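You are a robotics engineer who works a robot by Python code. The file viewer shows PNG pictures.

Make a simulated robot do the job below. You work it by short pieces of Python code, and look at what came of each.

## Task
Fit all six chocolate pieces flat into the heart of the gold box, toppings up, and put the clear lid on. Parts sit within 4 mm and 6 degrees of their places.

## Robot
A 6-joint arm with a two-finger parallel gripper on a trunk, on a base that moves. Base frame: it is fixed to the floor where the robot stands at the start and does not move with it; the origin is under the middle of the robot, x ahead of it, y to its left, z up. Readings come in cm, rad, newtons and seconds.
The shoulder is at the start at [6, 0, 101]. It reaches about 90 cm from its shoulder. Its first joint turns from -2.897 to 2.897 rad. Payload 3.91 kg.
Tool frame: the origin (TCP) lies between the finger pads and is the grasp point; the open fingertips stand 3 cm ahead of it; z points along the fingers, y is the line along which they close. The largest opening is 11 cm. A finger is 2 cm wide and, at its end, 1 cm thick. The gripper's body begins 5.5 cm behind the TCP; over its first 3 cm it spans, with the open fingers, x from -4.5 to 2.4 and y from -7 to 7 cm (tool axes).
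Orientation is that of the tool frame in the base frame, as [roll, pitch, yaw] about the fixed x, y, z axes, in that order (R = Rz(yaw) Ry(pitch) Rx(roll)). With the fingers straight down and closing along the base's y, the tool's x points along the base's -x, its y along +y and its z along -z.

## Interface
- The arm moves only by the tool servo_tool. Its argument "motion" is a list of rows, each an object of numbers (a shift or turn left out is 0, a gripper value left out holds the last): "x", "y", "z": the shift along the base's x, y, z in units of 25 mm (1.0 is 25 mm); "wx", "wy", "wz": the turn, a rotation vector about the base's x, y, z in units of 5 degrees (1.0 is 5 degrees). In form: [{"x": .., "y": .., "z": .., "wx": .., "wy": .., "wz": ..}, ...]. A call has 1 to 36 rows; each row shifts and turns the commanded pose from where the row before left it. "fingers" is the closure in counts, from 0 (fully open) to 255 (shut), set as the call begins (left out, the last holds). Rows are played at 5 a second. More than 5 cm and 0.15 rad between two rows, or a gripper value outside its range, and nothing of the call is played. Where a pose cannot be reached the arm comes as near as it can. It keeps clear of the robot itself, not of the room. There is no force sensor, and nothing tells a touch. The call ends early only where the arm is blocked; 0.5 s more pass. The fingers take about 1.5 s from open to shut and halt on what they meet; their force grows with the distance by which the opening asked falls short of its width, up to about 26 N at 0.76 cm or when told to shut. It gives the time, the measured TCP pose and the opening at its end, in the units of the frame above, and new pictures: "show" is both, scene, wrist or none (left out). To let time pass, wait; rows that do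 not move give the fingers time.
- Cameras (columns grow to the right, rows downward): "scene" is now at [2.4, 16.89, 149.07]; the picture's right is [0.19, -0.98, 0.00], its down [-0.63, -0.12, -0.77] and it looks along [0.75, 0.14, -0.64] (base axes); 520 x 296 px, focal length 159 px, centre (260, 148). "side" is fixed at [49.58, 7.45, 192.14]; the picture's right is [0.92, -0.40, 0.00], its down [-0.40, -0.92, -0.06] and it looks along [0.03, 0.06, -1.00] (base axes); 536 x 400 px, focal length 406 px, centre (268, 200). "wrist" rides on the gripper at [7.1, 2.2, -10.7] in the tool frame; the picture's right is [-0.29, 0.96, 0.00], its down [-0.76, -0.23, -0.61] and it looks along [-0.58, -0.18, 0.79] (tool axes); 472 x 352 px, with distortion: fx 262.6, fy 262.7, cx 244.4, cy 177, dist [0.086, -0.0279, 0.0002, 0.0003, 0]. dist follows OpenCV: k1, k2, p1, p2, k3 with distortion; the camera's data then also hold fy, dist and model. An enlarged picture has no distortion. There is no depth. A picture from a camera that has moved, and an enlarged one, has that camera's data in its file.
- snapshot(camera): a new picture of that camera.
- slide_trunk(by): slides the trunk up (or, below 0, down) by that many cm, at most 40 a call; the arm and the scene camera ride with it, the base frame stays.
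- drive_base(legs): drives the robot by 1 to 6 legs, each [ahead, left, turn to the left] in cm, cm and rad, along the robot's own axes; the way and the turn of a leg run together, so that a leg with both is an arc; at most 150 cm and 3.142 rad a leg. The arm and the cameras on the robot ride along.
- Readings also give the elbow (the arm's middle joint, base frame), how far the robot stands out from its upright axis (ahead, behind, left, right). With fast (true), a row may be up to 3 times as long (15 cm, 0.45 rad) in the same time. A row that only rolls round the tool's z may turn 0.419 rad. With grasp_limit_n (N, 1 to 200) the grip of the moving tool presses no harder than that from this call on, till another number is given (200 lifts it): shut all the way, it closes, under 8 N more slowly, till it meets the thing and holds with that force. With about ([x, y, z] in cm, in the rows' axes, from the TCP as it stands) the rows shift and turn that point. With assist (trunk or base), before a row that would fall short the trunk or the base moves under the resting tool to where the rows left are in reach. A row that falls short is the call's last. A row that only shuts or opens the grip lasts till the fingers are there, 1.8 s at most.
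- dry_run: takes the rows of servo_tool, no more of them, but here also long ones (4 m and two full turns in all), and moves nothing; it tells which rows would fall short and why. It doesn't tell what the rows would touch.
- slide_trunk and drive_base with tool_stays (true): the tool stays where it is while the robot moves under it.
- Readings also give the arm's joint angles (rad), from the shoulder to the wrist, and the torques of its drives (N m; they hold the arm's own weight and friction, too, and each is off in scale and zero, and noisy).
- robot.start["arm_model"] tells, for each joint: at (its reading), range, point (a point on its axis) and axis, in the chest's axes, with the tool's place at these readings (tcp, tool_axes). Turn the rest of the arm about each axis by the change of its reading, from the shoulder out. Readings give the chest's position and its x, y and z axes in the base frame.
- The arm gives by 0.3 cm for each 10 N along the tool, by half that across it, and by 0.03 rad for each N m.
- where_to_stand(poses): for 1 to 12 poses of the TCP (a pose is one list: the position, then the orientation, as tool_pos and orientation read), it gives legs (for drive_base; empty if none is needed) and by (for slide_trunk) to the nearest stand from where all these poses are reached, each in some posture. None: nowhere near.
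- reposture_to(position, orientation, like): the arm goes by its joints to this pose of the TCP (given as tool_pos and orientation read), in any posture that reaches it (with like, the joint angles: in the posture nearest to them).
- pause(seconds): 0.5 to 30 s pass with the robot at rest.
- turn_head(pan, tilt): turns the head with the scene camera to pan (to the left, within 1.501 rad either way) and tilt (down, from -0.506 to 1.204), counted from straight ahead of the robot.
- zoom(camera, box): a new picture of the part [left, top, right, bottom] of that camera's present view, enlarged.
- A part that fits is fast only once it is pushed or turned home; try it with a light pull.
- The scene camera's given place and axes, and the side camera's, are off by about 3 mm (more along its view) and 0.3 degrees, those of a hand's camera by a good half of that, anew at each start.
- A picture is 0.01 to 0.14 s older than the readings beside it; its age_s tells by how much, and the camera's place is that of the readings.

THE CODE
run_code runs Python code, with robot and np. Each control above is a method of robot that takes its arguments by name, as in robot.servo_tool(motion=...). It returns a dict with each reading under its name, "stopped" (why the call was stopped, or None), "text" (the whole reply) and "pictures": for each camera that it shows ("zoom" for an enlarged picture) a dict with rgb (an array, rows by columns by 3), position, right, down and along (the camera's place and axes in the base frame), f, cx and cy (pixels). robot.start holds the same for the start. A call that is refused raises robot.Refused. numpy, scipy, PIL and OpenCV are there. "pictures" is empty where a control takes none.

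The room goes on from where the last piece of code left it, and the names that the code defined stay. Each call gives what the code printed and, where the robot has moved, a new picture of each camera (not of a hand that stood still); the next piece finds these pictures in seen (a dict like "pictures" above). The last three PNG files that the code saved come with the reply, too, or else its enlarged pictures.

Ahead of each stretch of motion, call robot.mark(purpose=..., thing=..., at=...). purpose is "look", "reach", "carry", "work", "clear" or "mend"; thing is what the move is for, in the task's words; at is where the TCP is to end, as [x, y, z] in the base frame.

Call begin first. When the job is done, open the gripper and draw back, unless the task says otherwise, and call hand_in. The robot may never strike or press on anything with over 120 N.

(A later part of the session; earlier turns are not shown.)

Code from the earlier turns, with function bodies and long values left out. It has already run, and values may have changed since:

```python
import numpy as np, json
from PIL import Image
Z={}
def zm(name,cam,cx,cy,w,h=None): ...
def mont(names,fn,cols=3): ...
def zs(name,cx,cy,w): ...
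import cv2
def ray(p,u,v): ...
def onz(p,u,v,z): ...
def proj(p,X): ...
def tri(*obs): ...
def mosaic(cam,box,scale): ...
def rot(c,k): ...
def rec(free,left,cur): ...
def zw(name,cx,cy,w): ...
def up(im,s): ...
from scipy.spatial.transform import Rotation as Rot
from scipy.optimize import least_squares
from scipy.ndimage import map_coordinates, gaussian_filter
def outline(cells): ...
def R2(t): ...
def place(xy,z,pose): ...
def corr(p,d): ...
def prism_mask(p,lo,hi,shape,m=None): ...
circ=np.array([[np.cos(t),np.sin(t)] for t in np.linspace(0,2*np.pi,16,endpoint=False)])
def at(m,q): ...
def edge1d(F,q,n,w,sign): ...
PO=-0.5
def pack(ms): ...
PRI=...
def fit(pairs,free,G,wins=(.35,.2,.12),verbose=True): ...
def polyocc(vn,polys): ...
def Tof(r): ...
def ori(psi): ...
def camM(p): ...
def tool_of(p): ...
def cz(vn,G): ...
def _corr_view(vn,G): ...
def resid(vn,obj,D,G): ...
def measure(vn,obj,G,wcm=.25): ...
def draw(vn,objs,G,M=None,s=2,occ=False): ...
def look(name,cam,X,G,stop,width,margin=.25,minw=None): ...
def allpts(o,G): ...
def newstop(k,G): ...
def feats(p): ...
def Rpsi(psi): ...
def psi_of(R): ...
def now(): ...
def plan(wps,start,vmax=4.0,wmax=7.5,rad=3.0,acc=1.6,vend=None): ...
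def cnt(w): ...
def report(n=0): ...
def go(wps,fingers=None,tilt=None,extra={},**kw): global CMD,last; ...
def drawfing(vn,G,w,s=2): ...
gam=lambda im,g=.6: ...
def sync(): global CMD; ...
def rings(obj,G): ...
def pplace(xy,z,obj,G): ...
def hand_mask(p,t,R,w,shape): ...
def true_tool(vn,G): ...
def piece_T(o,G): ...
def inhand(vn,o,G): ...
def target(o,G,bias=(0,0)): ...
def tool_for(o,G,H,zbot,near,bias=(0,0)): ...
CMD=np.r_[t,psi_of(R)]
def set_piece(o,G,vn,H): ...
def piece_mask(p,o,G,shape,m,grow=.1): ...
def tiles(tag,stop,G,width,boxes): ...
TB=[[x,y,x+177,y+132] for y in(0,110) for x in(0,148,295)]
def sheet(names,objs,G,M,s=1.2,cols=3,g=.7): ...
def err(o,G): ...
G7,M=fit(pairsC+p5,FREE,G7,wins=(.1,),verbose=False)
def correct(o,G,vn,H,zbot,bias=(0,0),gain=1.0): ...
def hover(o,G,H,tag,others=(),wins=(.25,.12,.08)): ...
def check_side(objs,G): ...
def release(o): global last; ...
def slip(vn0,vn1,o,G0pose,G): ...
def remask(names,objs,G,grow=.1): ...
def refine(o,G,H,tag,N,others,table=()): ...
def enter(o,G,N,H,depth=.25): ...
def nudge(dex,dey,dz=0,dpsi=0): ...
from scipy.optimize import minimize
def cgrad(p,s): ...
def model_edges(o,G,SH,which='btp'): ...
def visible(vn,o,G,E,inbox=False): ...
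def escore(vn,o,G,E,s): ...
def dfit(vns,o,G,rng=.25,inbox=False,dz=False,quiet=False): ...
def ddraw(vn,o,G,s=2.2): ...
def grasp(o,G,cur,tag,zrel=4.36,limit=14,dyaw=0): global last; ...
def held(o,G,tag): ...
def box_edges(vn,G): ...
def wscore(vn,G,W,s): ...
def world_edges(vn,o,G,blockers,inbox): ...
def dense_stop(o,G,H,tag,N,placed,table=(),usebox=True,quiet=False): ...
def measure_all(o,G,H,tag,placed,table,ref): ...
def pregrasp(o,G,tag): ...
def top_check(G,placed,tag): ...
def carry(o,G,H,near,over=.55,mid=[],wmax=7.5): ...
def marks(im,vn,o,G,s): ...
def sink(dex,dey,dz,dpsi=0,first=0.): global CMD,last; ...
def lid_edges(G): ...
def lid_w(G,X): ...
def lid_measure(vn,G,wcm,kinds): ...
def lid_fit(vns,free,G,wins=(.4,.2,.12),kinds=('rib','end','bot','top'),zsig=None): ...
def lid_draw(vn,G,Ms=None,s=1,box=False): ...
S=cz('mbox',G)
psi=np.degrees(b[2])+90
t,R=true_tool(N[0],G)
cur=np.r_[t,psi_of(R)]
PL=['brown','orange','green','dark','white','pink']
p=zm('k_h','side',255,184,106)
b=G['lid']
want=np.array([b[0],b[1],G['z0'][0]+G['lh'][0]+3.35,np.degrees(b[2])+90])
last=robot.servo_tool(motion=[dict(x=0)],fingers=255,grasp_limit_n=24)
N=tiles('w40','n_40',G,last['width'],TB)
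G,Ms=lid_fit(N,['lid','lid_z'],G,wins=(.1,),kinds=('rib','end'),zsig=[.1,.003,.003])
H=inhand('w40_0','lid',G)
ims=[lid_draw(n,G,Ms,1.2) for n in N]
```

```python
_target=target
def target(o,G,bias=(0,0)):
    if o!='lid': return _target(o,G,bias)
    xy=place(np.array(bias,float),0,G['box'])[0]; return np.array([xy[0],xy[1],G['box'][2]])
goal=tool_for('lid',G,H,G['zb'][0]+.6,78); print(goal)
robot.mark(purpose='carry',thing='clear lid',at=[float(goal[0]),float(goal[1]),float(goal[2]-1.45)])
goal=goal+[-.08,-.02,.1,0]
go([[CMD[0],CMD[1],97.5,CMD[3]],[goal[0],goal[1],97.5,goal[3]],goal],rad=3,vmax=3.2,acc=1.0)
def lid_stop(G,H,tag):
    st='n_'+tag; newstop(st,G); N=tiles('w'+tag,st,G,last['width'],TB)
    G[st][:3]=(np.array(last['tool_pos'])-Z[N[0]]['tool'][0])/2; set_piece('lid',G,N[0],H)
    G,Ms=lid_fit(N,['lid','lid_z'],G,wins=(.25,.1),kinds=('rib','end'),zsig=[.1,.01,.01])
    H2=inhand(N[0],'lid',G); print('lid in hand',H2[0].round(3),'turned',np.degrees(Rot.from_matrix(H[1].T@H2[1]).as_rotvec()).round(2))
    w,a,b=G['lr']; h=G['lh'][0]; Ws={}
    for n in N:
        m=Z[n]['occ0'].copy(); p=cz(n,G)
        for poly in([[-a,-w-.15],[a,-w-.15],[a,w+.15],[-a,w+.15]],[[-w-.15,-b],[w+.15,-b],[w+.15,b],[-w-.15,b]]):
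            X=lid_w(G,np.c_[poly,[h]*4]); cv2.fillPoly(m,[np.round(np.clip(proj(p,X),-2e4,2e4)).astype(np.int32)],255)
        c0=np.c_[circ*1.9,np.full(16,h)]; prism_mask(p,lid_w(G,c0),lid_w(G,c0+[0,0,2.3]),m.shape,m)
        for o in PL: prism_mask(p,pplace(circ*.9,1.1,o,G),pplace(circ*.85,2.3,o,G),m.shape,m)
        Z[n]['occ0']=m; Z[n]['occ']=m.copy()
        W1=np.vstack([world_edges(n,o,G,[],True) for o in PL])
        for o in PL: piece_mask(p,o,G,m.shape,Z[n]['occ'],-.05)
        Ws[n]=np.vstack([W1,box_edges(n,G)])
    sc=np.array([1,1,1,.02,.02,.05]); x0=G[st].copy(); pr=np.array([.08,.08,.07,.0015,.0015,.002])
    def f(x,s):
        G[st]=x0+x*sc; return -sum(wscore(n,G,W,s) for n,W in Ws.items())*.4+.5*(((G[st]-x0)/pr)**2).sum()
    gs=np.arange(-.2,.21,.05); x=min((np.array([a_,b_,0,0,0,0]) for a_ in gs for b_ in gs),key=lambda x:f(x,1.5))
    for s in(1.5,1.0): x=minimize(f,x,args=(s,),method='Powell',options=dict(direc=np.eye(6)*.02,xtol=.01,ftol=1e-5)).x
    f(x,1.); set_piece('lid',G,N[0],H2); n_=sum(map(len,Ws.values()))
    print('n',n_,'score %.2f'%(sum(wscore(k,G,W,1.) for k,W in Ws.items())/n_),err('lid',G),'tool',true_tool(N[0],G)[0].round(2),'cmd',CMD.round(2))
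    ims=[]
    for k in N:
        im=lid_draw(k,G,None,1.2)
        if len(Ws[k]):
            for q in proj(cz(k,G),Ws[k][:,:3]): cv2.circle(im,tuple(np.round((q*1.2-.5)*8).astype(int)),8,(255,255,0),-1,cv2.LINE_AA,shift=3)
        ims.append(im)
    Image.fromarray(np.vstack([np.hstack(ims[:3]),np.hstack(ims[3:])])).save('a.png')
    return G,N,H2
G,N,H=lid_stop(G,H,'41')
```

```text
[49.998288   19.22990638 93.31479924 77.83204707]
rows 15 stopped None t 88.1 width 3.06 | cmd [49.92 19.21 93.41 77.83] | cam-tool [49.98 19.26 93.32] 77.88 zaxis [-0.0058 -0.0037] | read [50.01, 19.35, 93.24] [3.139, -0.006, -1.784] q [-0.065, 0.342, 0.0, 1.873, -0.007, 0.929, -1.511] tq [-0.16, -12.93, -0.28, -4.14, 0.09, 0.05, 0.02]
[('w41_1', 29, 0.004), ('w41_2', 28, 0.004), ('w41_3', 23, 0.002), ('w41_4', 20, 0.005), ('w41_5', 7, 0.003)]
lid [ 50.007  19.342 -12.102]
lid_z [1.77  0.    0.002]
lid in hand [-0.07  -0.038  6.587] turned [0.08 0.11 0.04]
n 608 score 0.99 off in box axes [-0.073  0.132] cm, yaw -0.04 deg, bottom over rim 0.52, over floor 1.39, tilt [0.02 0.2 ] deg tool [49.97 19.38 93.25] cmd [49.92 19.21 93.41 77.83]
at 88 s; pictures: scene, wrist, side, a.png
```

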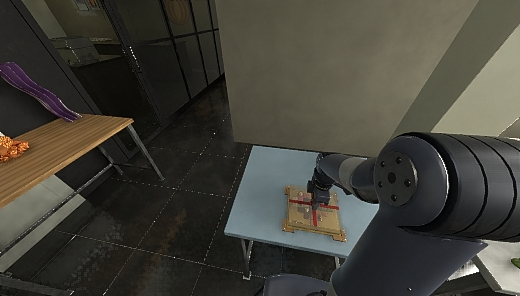

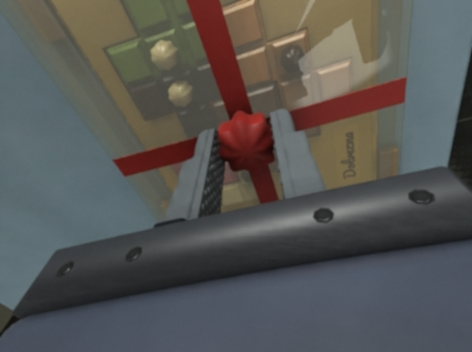

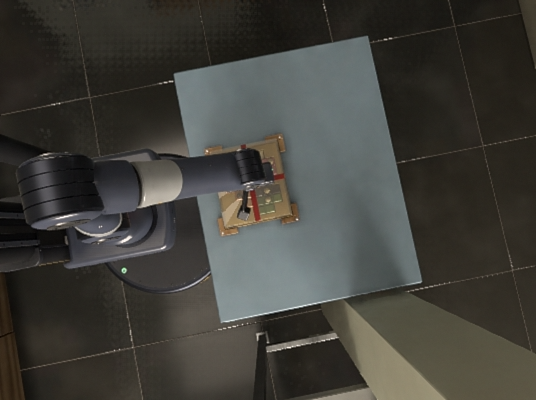

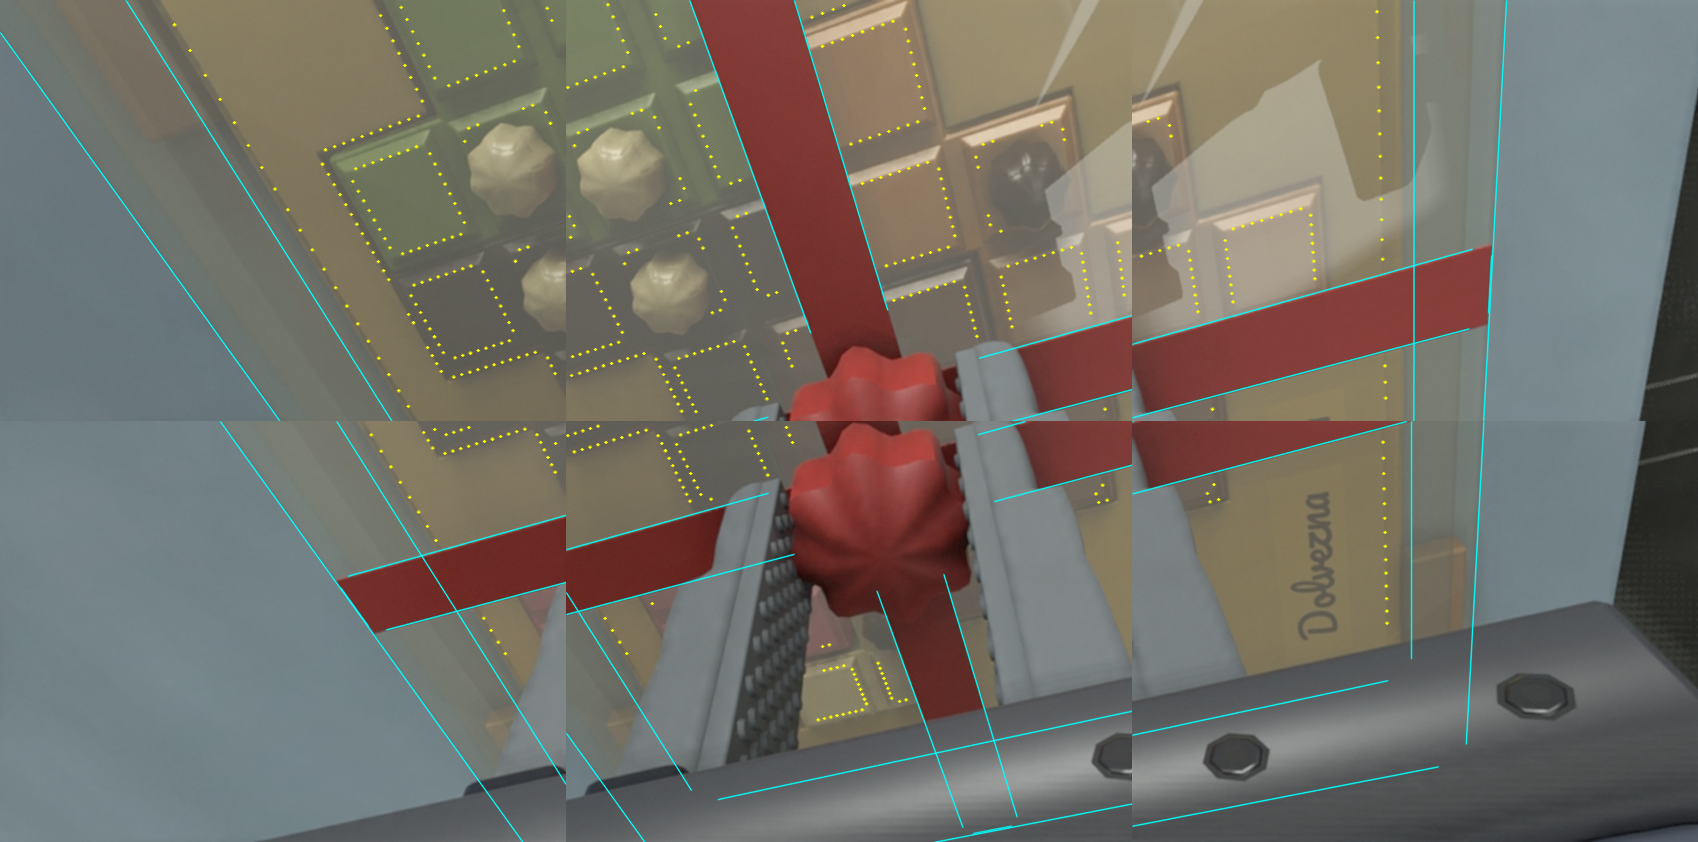

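```python
def lid_cross(G,tag):
    a=mosaic('side',[198,128,306,242],8); a['cam']='side'; a['stop']='k1'; Z['k'+tag]=a
    b=mosaic('scene',[280,180,352,246],14); b['cam']='scene'; b['stop']='c28'; Z['s'+tag]=b
    for p in(a,b):
        im=p['rgb'].astype(int); dark=((im[...,0]-im[...,2]<6)&(im.max(2)<95)).astype(np.uint8)*255
        p['occ']=cv2.dilate(cv2.morphologyEx(dark,cv2.MORPH_OPEN,np.ones((9,9))),np.ones((9,9)))
    G1_,Ms=lid_fit(['k'+tag],['lid'],G,wins=(.3,.15,.1),kinds=('rib','end')); print(' side:',err('lid',G1_))
    G2_,Ms2=lid_fit(['k'+tag,'s'+tag],['lid','lid_z'],G1_,wins=(.25,.15,.1),kinds=('rib','end'),zsig=[.15,.01,.01]); print(' both:',err('lid',G2_))
    Image.fromarray(lid_draw('k'+tag,G1_,Ms)).save('b.png'); Image.fromarray(lid_draw('s'+tag,G2_,Ms2)).save('c.png')
    return G1_,G2_
Ga,Gb=lid_cross(G,'41')
```

```text
[('k41', 72, 0.007)]
lid [ 49.959  19.402 -12.179]
 side: off in box axes [-0.086  0.117] cm, yaw 0.01 deg, bottom over rim 0.52, over floor 1.39, tilt [0.02 0.2 ] deg
[('k41', 69, 0.013), ('s41', 109, 0.005)]
lid [ 49.961  19.408 -12.23 ]
lid_z [ 1.747 -0.003  0.007]
 both: off in box axes [-0.085  0.124] cm, yaw -0.04 deg, bottom over rim 0.53, over floor 1.40, tilt [-0.2   0.37] deg
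at 88 s; pictures: b.png, c.png
```

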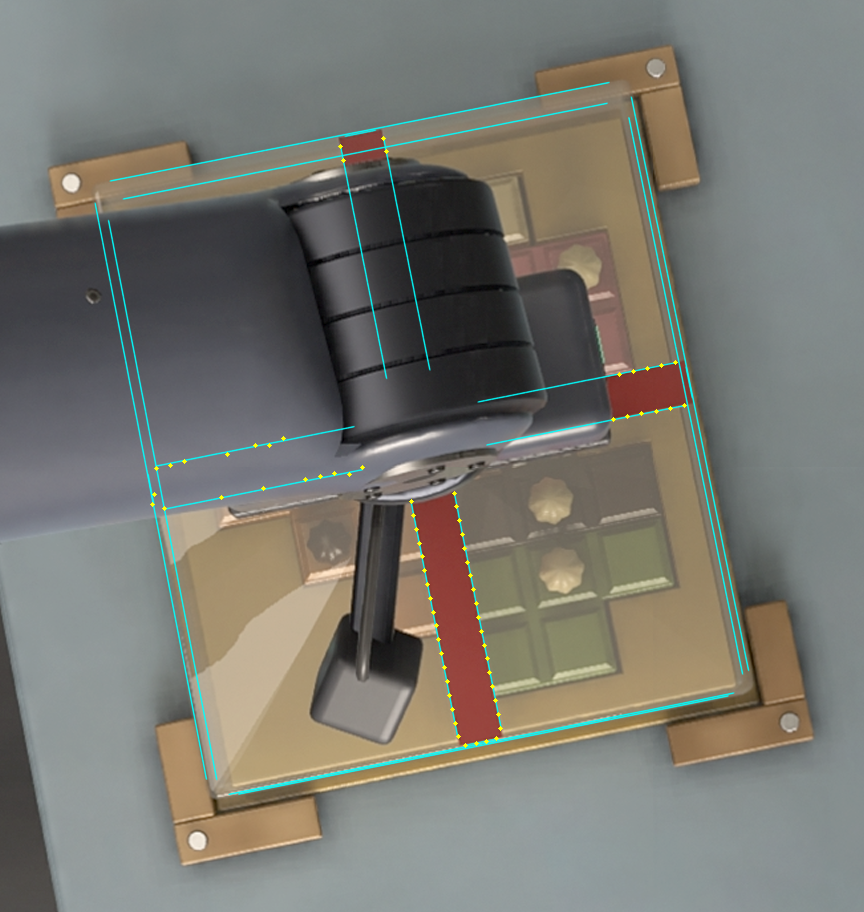

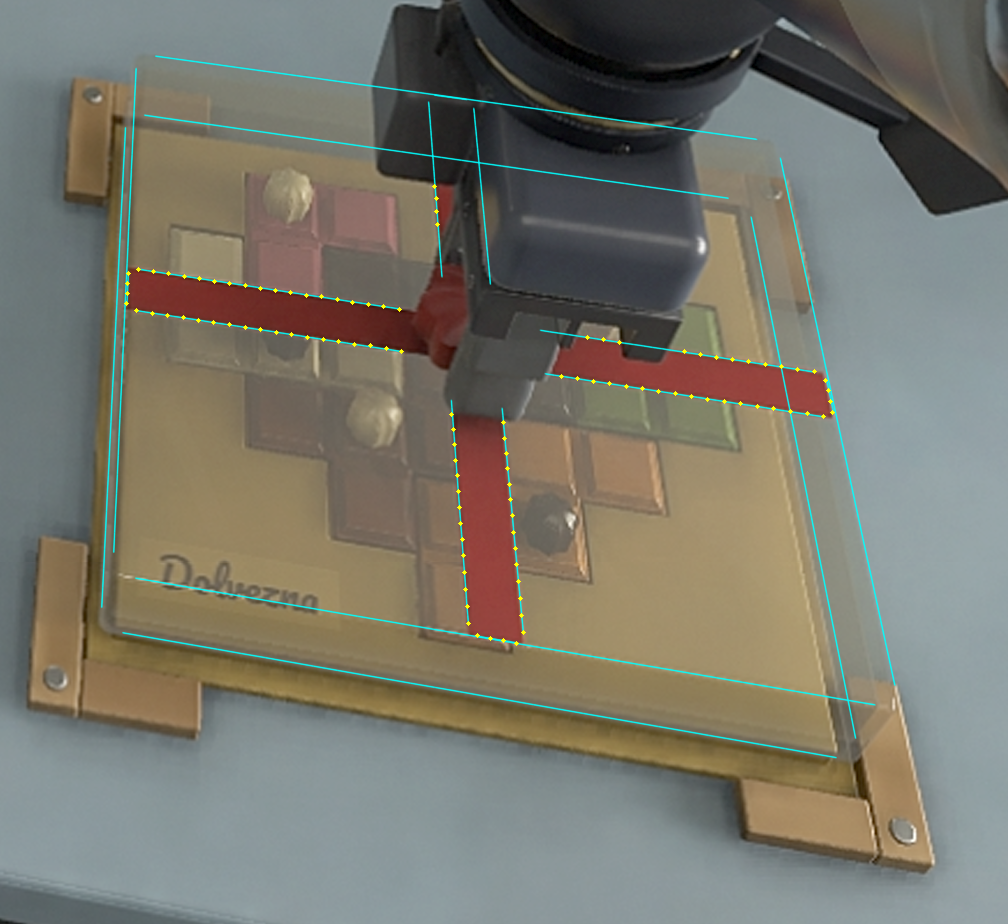

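```python
d=R2(G['box'][2])@[.07,-.11]
go([CMD+[d[0],d[1],-.36,0]],vmax=.4,acc=.4)
G,N,H=lid_stop(G,H,'42'); Ga,Gb=lid_cross(G,'42')
```

```text
rows 2 stopped None t 89.0 width 3.06 | cmd [49.96 19.09 93.05 77.83] | cam-tool [49.94 19.04 92.96] 77.87 zaxis [-0.0054 -0.0027] | read [49.86, 19.08, 92.81] [3.139, -0.006, -1.784] q [-0.059, 0.349, 0.0, 1.876, -0.007, 0.92, -1.517] tq [0.69, -12.7, -0.32, -4.34, 0.11, 0.07, 0.0]
[('w42_1', 29, 0.003), ('w42_2', 28, 0.003), ('w42_3', 23, 0.002), ('w42_4', 20, 0.006), ('w42_5', 8, 0.002)]
lid [ 49.917  19.107 -12.101]
lid_z [1.373 0.002 0.002]
lid in hand [-0.074 -0.038  6.588] turned [0.06 0.02 0.01]
n 614 score 0.98 off in box axes [-0.045 -0.041] cm, yaw -0.02 deg, bottom over rim 0.24, over floor 1.10, tilt [0.17 0.17] deg tool [49.95 19.19 92.96] cmd [49.96 19.09 93.05 77.83]
[('k42', 73, 0.007)]
lid [ 49.941  19.263 -12.167]
 side: off in box axes [-0.074 -0.022] cm, yaw 0.02 deg, bottom over rim 0.24, over floor 1.10, tilt [0.17 0.17] deg
[('k42', 74, 0.008), ('s42', 111, 0.005)]
lid [ 49.94   19.25  -12.163]
lid_z [ 1.468 -0.002  0.004]
 both: off in box axes [-0.073 -0.035] cm, yaw 0.03 deg, bottom over rim 0.25, over floor 1.12, tilt [-0.11  0.24] deg
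at 89 s; pictures: scene, wrist, side, a.png, b.png, c.png
```

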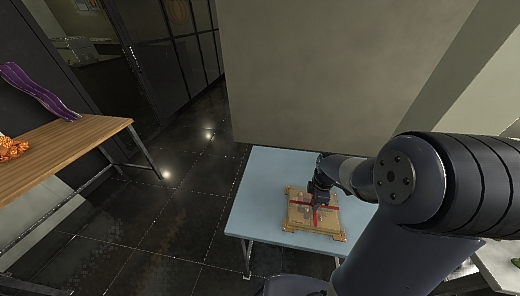

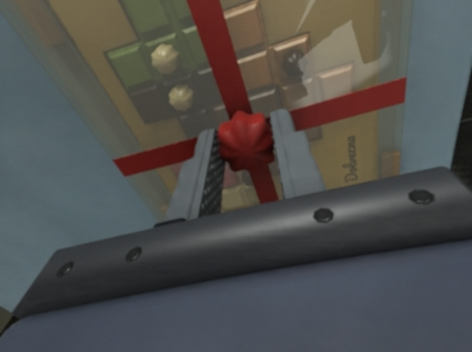

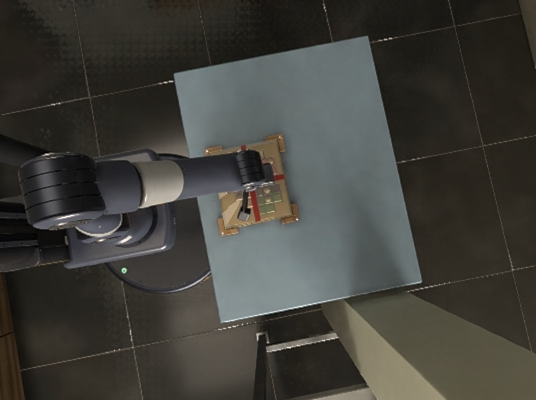

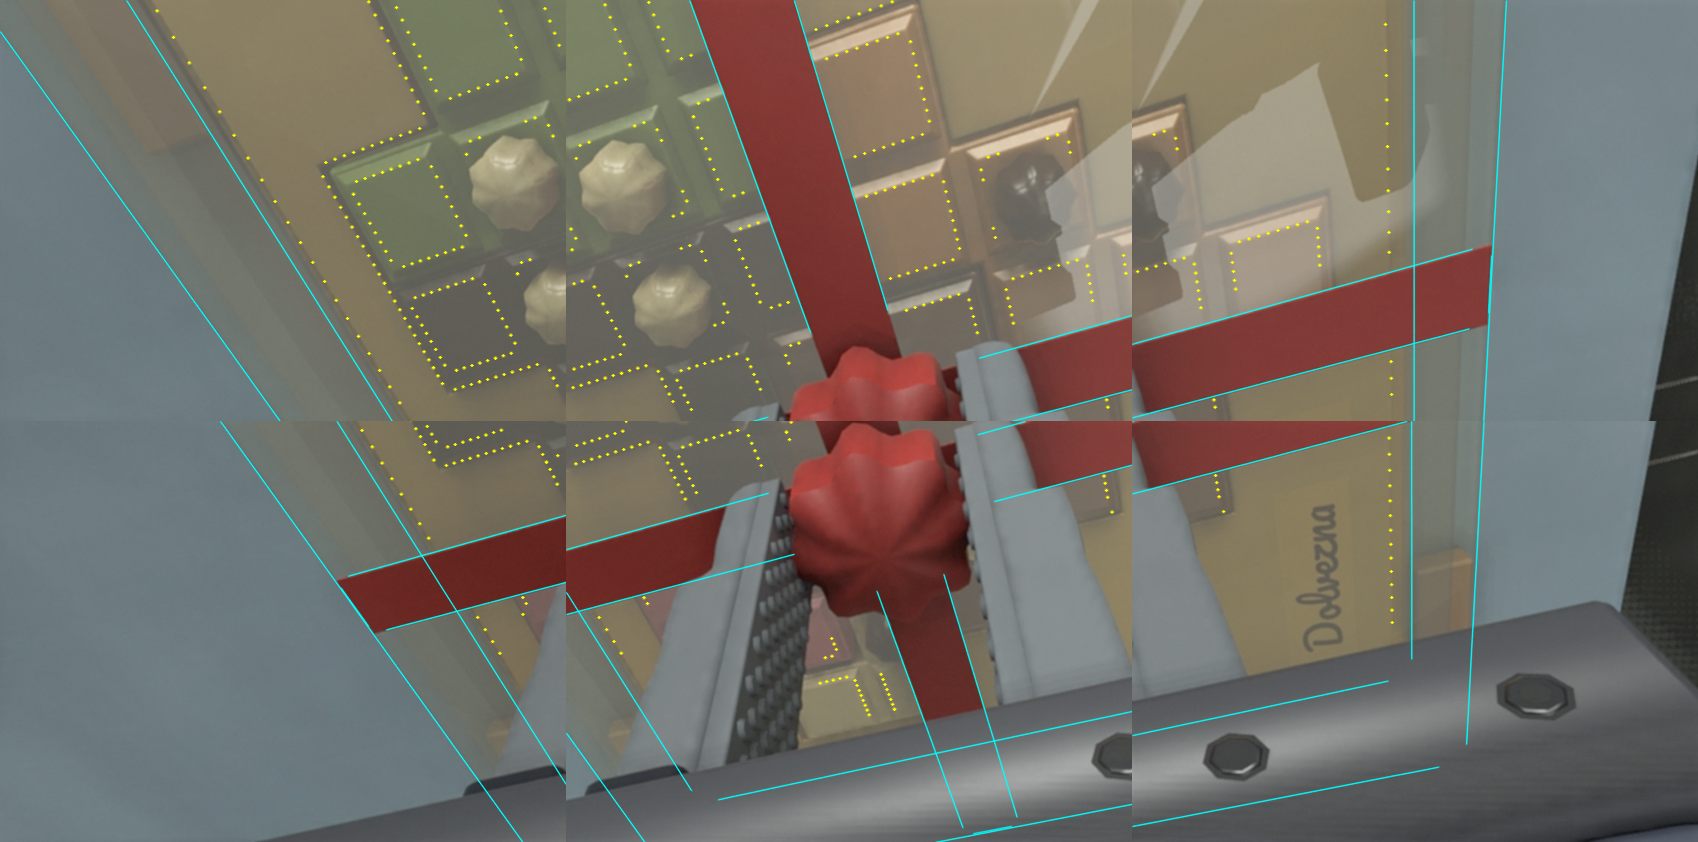

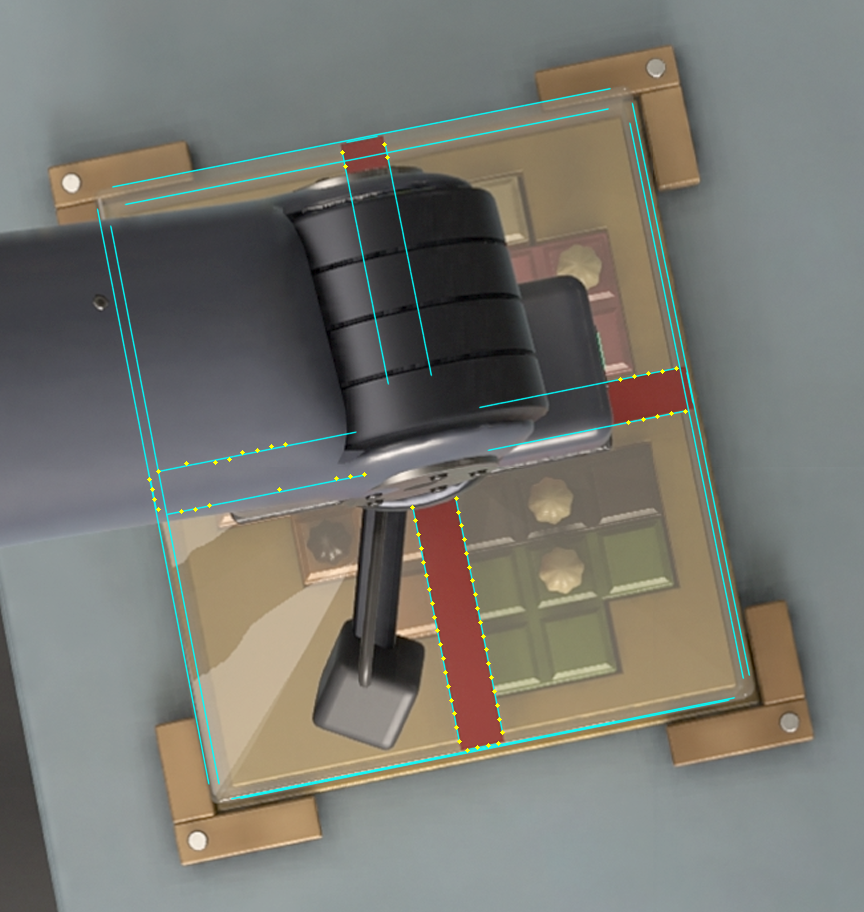

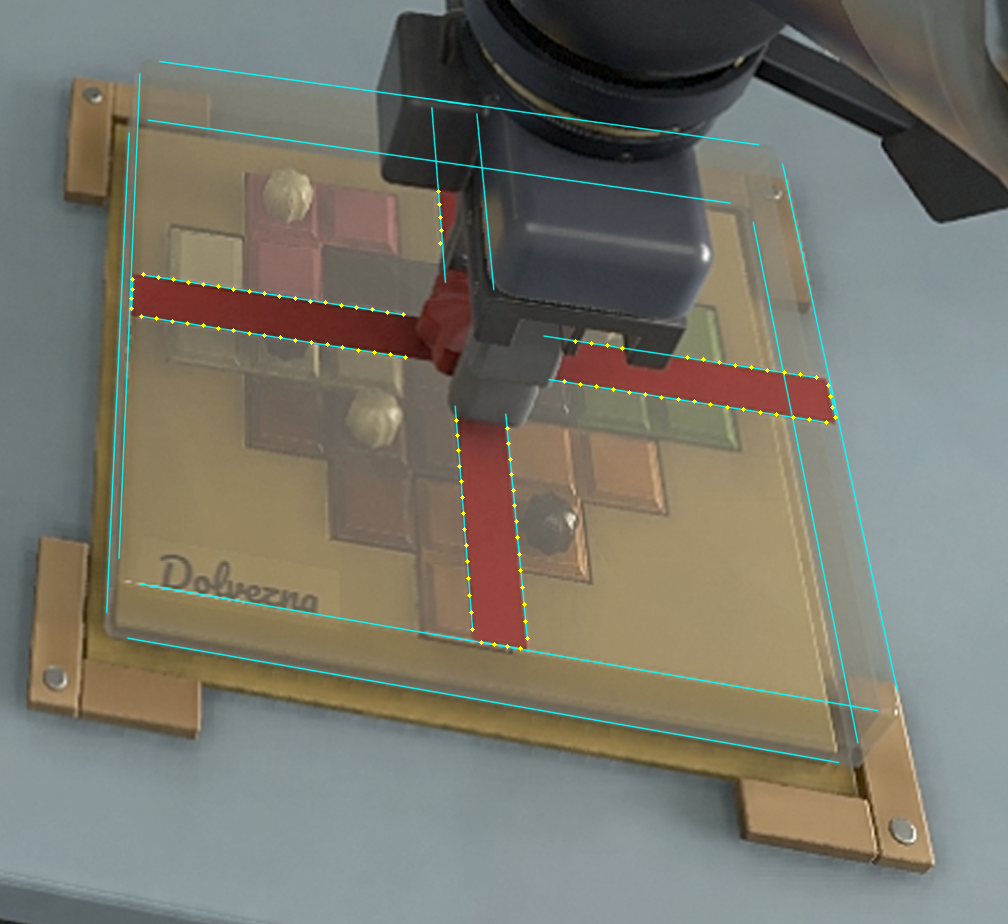

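```python
sink(.05,.02,-.55,first=-.1)
G,N,H=lid_stop(G,H,'43'); Ga,Gb=lid_cross(G,'43')
```

```text
rows 3 stopped None t 89.9 width 3.06 | cmd [50.02 19.1  92.5  77.83] | cam-tool [49.98 19.21 92.49] 77.95 zaxis [-0.004  -0.0034] | read [50.08, 19.1, 92.43] [3.139, -0.006, -1.784] q [-0.059, 0.36, 0.0, 1.88, -0.005, 0.904, -1.517] tq [-0.03, -12.76, -0.48, -3.65, 0.04, -0.01, -0.01]
[('w43_1', 29, 0.003), ('w43_2', 28, 0.004), ('w43_3', 23, 0.003), ('w43_4', 20, 0.005), ('w43_5', 8, 0.002)]
lid [ 50.055  19.199 -12.015]
lid_z [0.948 0.002 0.001]
lid in hand [-0.076 -0.037  6.588] turned [0.04 0.01 0.01]
n 604 score 0.97 off in box axes [ 0.032 -0.032] cm, yaw -0.08 deg, bottom over rim -0.23, over floor 0.64, tilt [0.16 0.08] deg tool [50.02 19.18 92.5 ] cmd [50.02 19.1  92.5  77.83]
[('k43', 71, 0.007)]
lid [ 50.041  19.215 -12.18 ]
 side: off in box axes [ 0.034 -0.048] cm, yaw 0.01 deg, bottom over rim -0.23, over floor 0.64, tilt [0.16 0.08] deg
[('k43', 73, 0.008), ('s43', 109, 0.005)]
lid [ 50.046  19.207 -12.199]
lid_z [ 0.985 -0.002  0.002]
 both: off in box axes [ 0.04  -0.054] cm, yaw -0.01 deg, bottom over rim -0.23, over floor 0.64, tilt [-0.11  0.1 ] deg
at 90 s; pictures: scene, wrist, side, a.png, b.png, c.png
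```

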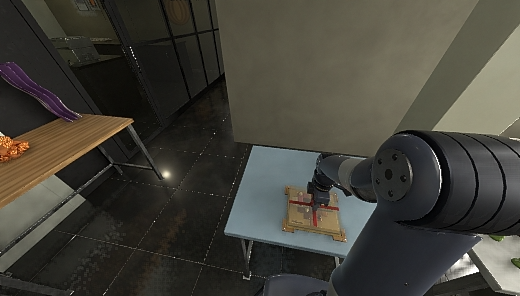

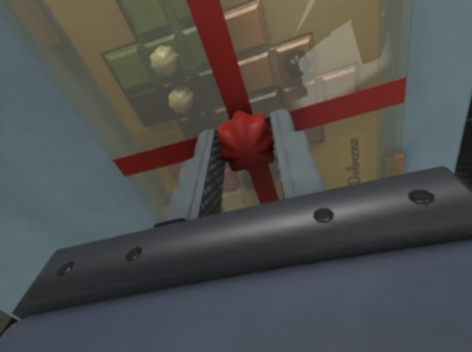

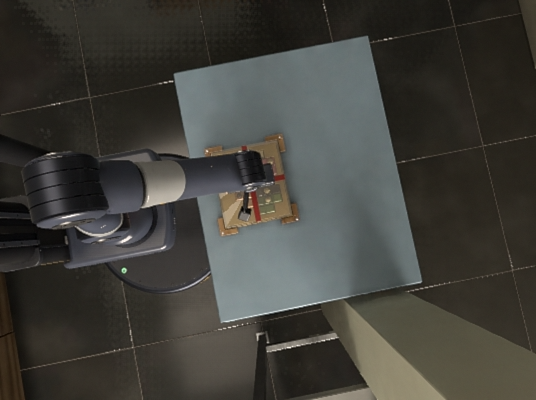

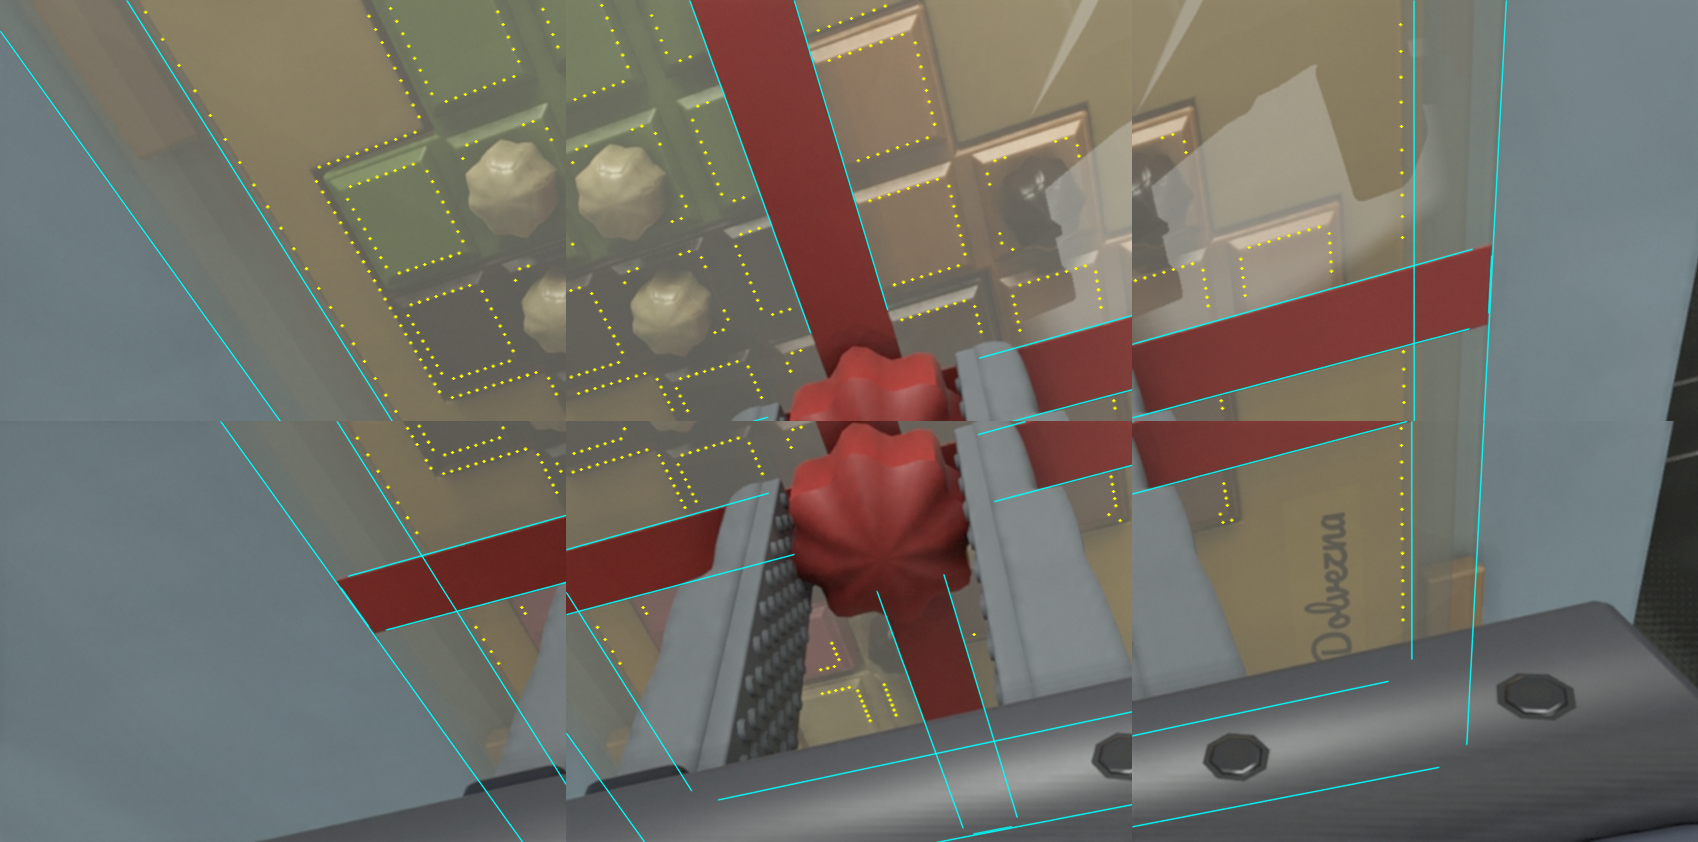

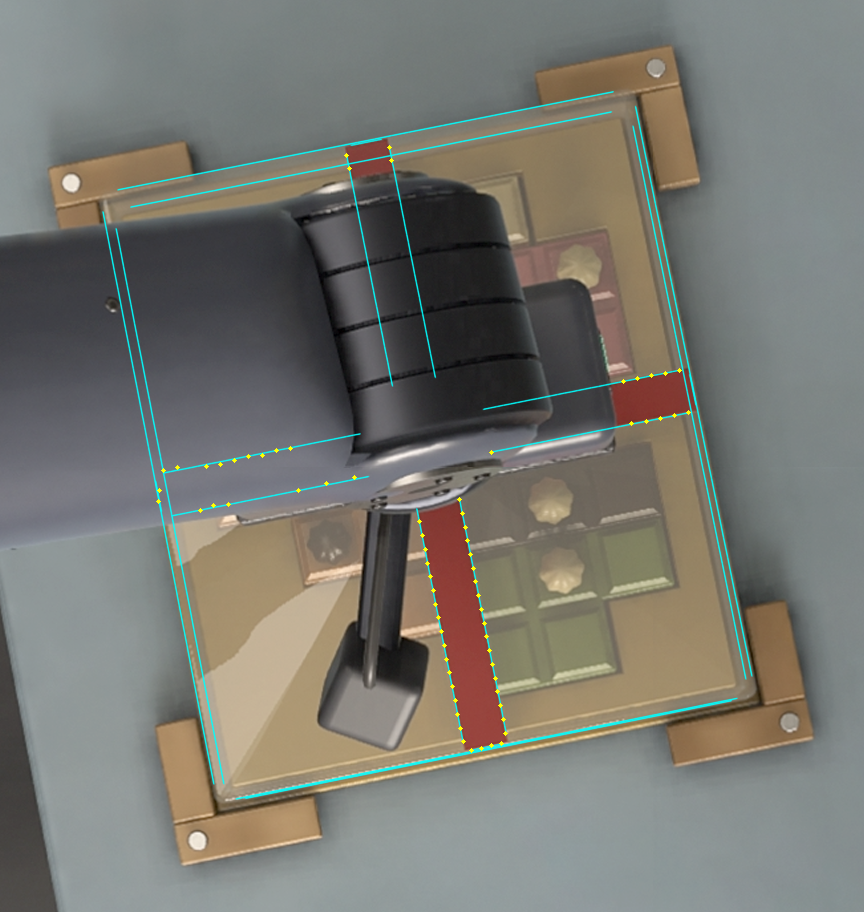

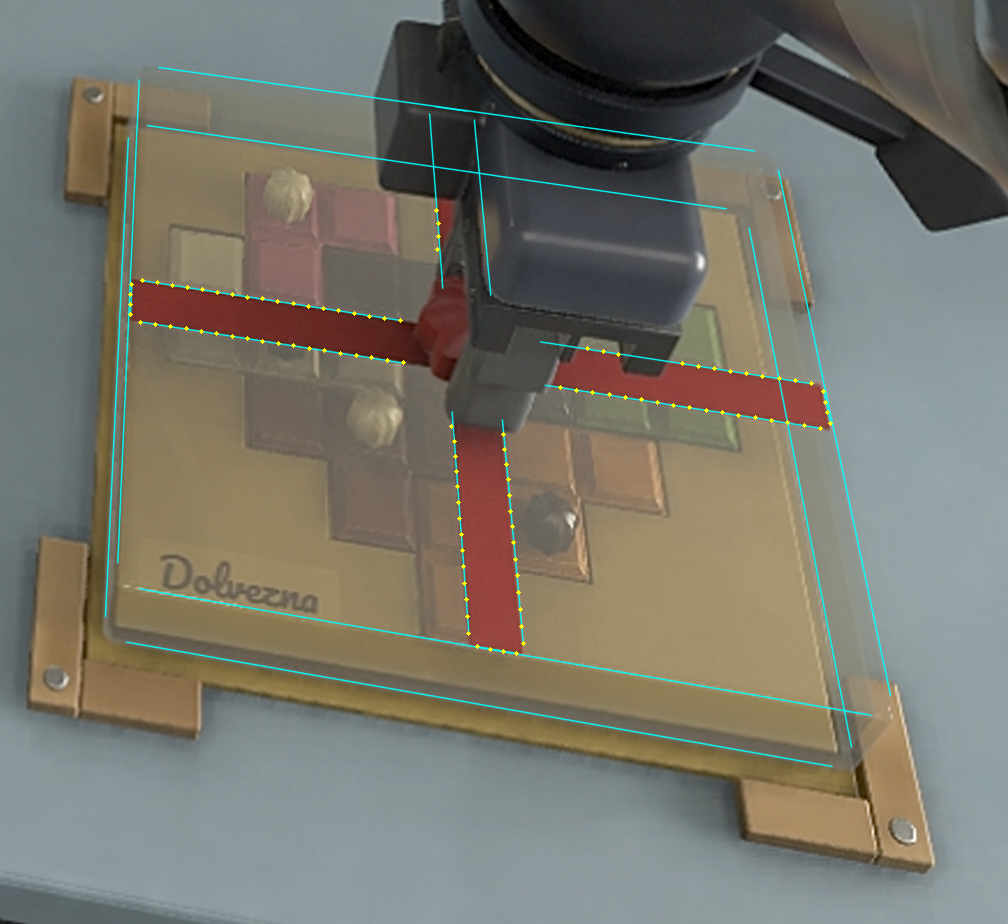

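```python
robot.mark(purpose='work',thing='clear lid',at=[50.0,19.25,91.85])
d=R2(G['box'][2])@[-.03,.04]
go([CMD+[d[0],d[1],-.92,0]],vmax=.4,acc=.4)
G,N,H=lid_stop(G,H,'44'); Ga,Gb=lid_cross(G,'44')
```

```text
rows 3 stopped None t 90.8 width 3.06 | cmd [50.   19.14 91.58 77.83] | cam-tool [50.17 19.09 91.73] 77.89 zaxis [-0.0067 -0.0036] | read [50.03, 19.35, 91.79] [3.137, -0.006, -1.784] q [-0.063, 0.375, 0.0, 1.883, -0.007, 0.887, -1.511] tq [-0.38, -7.53, -0.46, -2.09, 0.3, -0.87, 0.04]
[('w44_1', 29, 0.003), ('w44_2', 28, 0.004), ('w44_3', 23, 0.004), ('w44_4', 20, 0.006), ('w44_5', 8, 0.002)]
lid [ 50.114  19.267 -12.1  ]
lid_z [0.25  0.003 0.002]
lid in hand [-0.083 -0.039  6.586] turned [ 0.08 -0.04 -0.03]
n 586 score 0.96 off in box axes [0.046 0.062] cm, yaw -0.09 deg, bottom over rim -0.80, over floor 0.07, tilt [0.21 0.17] deg tool [50.07 19.27 91.93] cmd [50.   19.14 91.58 77.83]
[('k44', 70, 0.009)]
lid [ 50.083  19.322 -12.28 ]
 side: off in box axes [0.052 0.065] cm, yaw -0.09 deg, bottom over rim -0.80, over floor 0.07, tilt [0.21 0.17] deg
[('k44', 71, 0.007), ('s44', 113, 0.005)]
lid [ 50.075  19.302 -12.223]
lid_z [ 0.421 -0.     0.003]
 both: off in box axes [0.049 0.044] cm, yaw -0.03 deg, bottom over rim -0.79, over floor 0.07, tilt [-0.    0.19] deg
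at 91 s; pictures: scene, wrist, side, a.png, b.png, c.png
```

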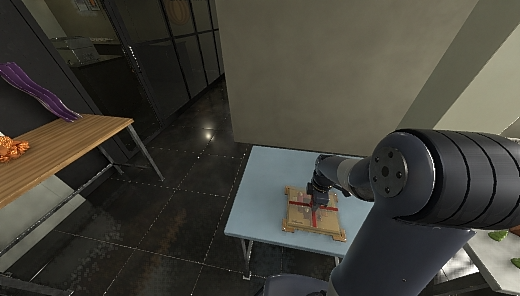

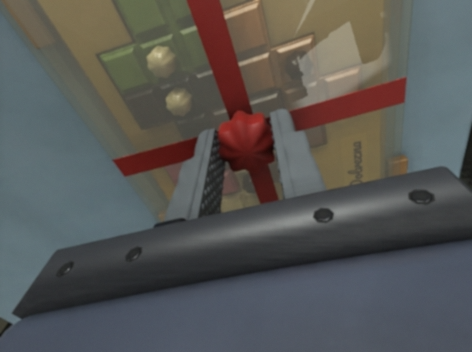

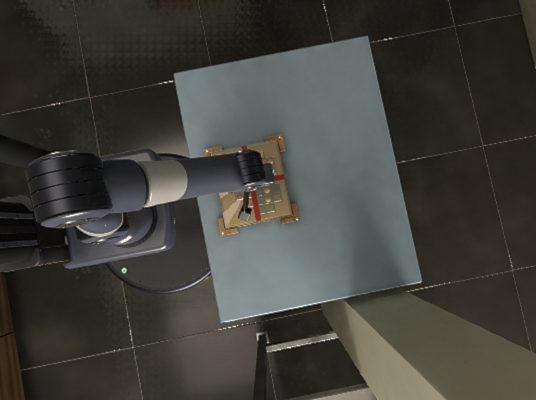

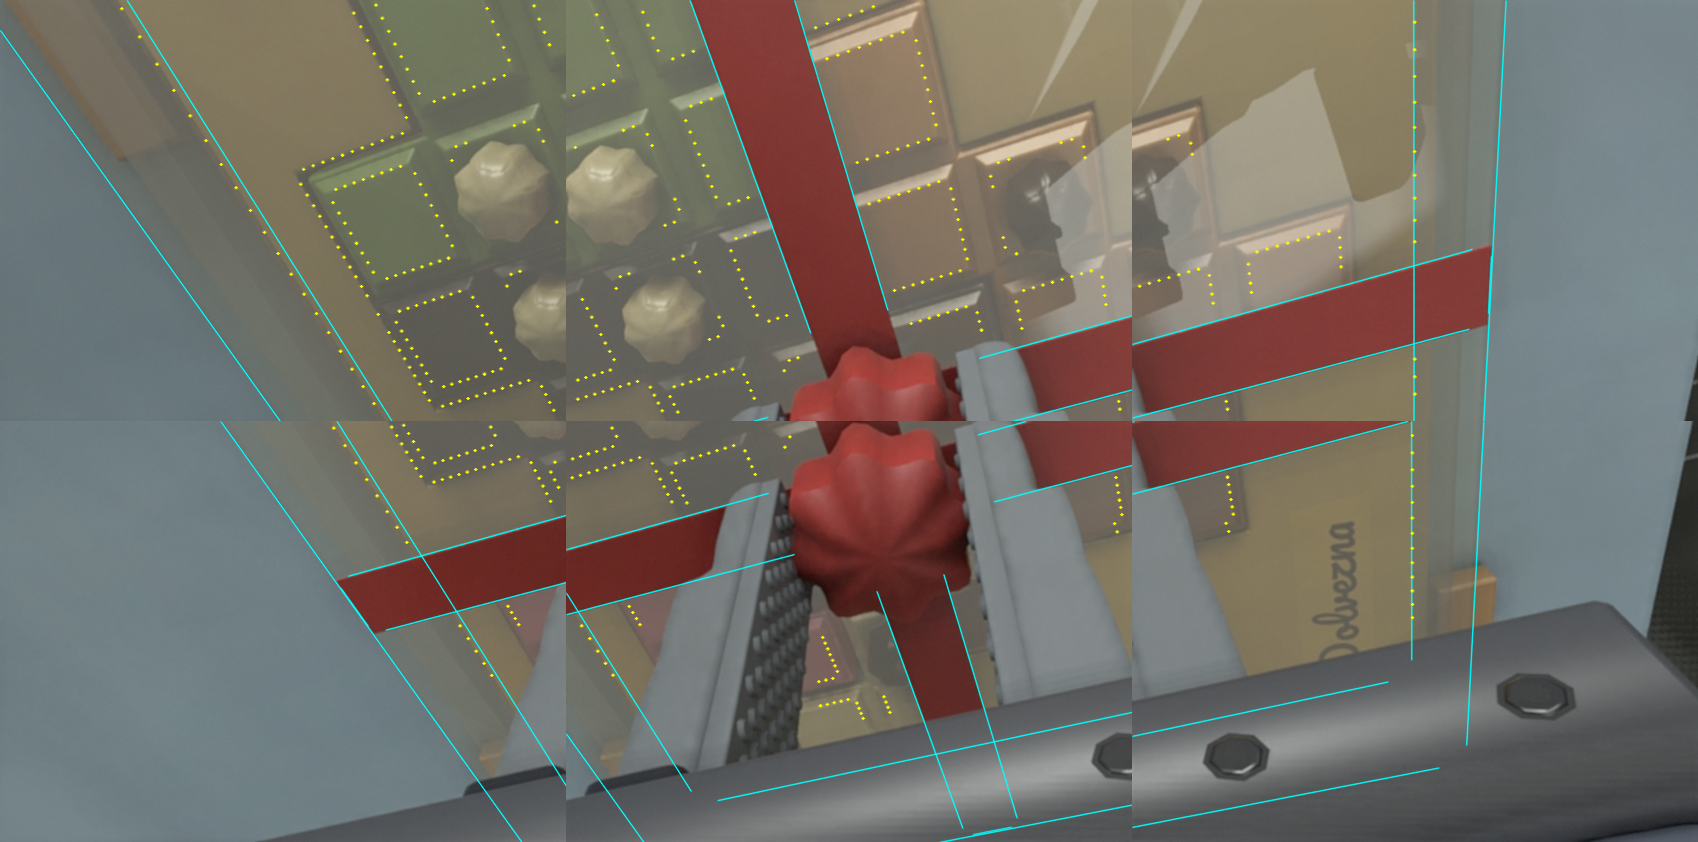

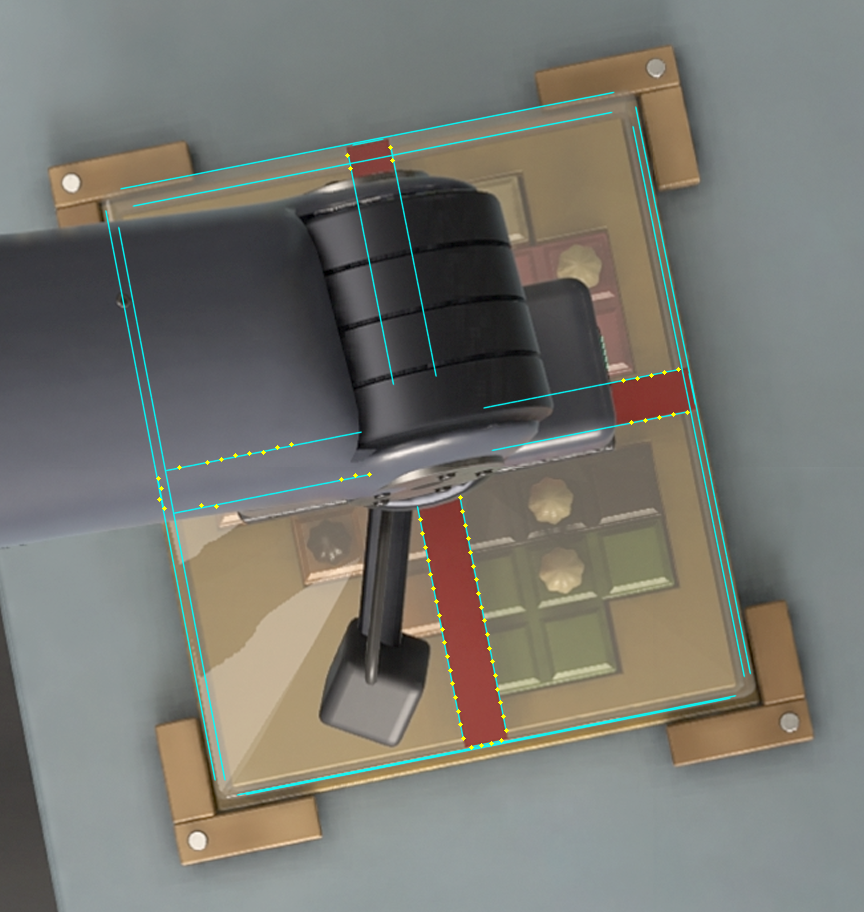

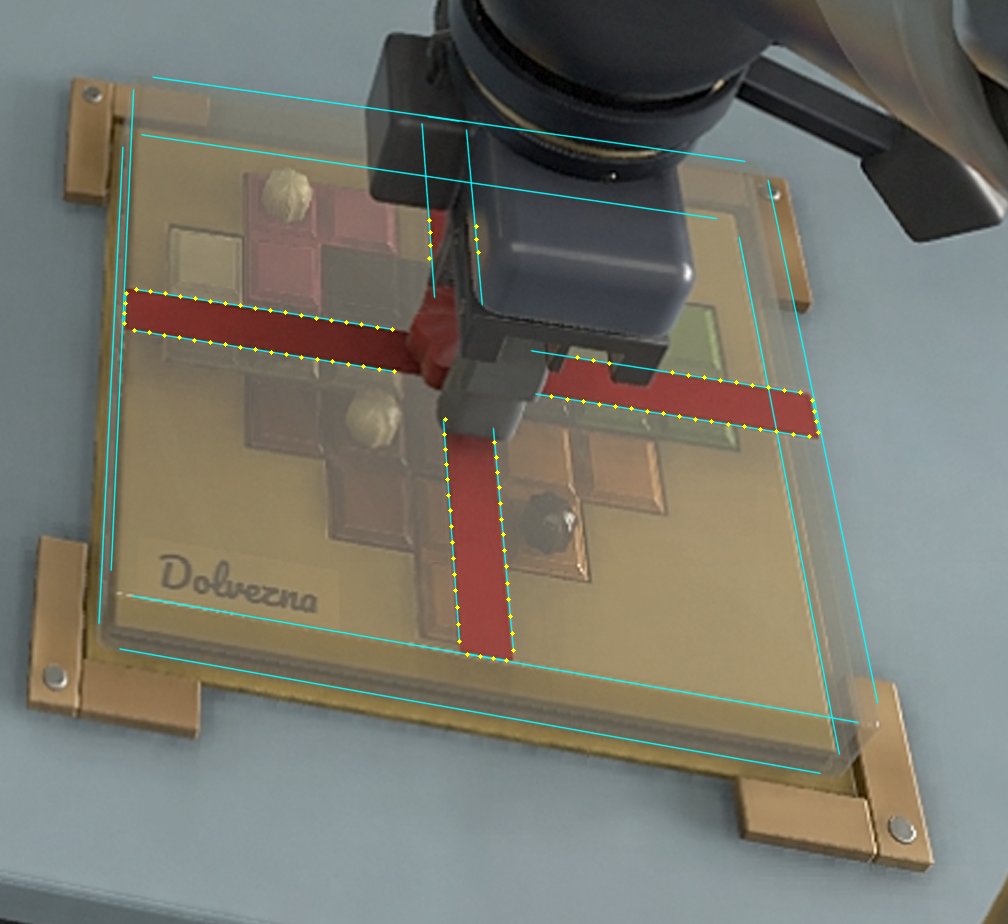

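```python
p=cz('msbox',G); s=4
ims=[]
for cx_,cy_ in((-1,-1),(-1,1)):
    c=place(G['bo']*[cx_,cy_],G['zb'][0],G7['box'])[0]; q=proj(p,c)[0]; x0,y0=int(q[0]-70),int(q[1]-50)
    im=gam(up(Z['msbox']['rgb'][y0:y0+130,x0:x0+140],5)).copy()
    for dz in(0,.4,.8,1.2):
        u=(proj(p,c-[0,0,dz])[0]-[x0,y0])*5; cv2.circle(im,tuple(u.astype(int)),3,(0,255,255),-1); cv2.putText(im,str(dz),(int(u[0])+12,int(u[1])+5),0,.5,(0,255,255))
    ims.append(im)
Image.fromarray(np.hstack(ims)).save('a.png')
print('lid bottom over table',Gb['lid_z'][0].round(2),'box top over table',(G['zb']-G['z0']).round(2))
```

```text
lid bottom over table 0.42 box top over table [1.21]
at 91 s; pictures: a.png
```

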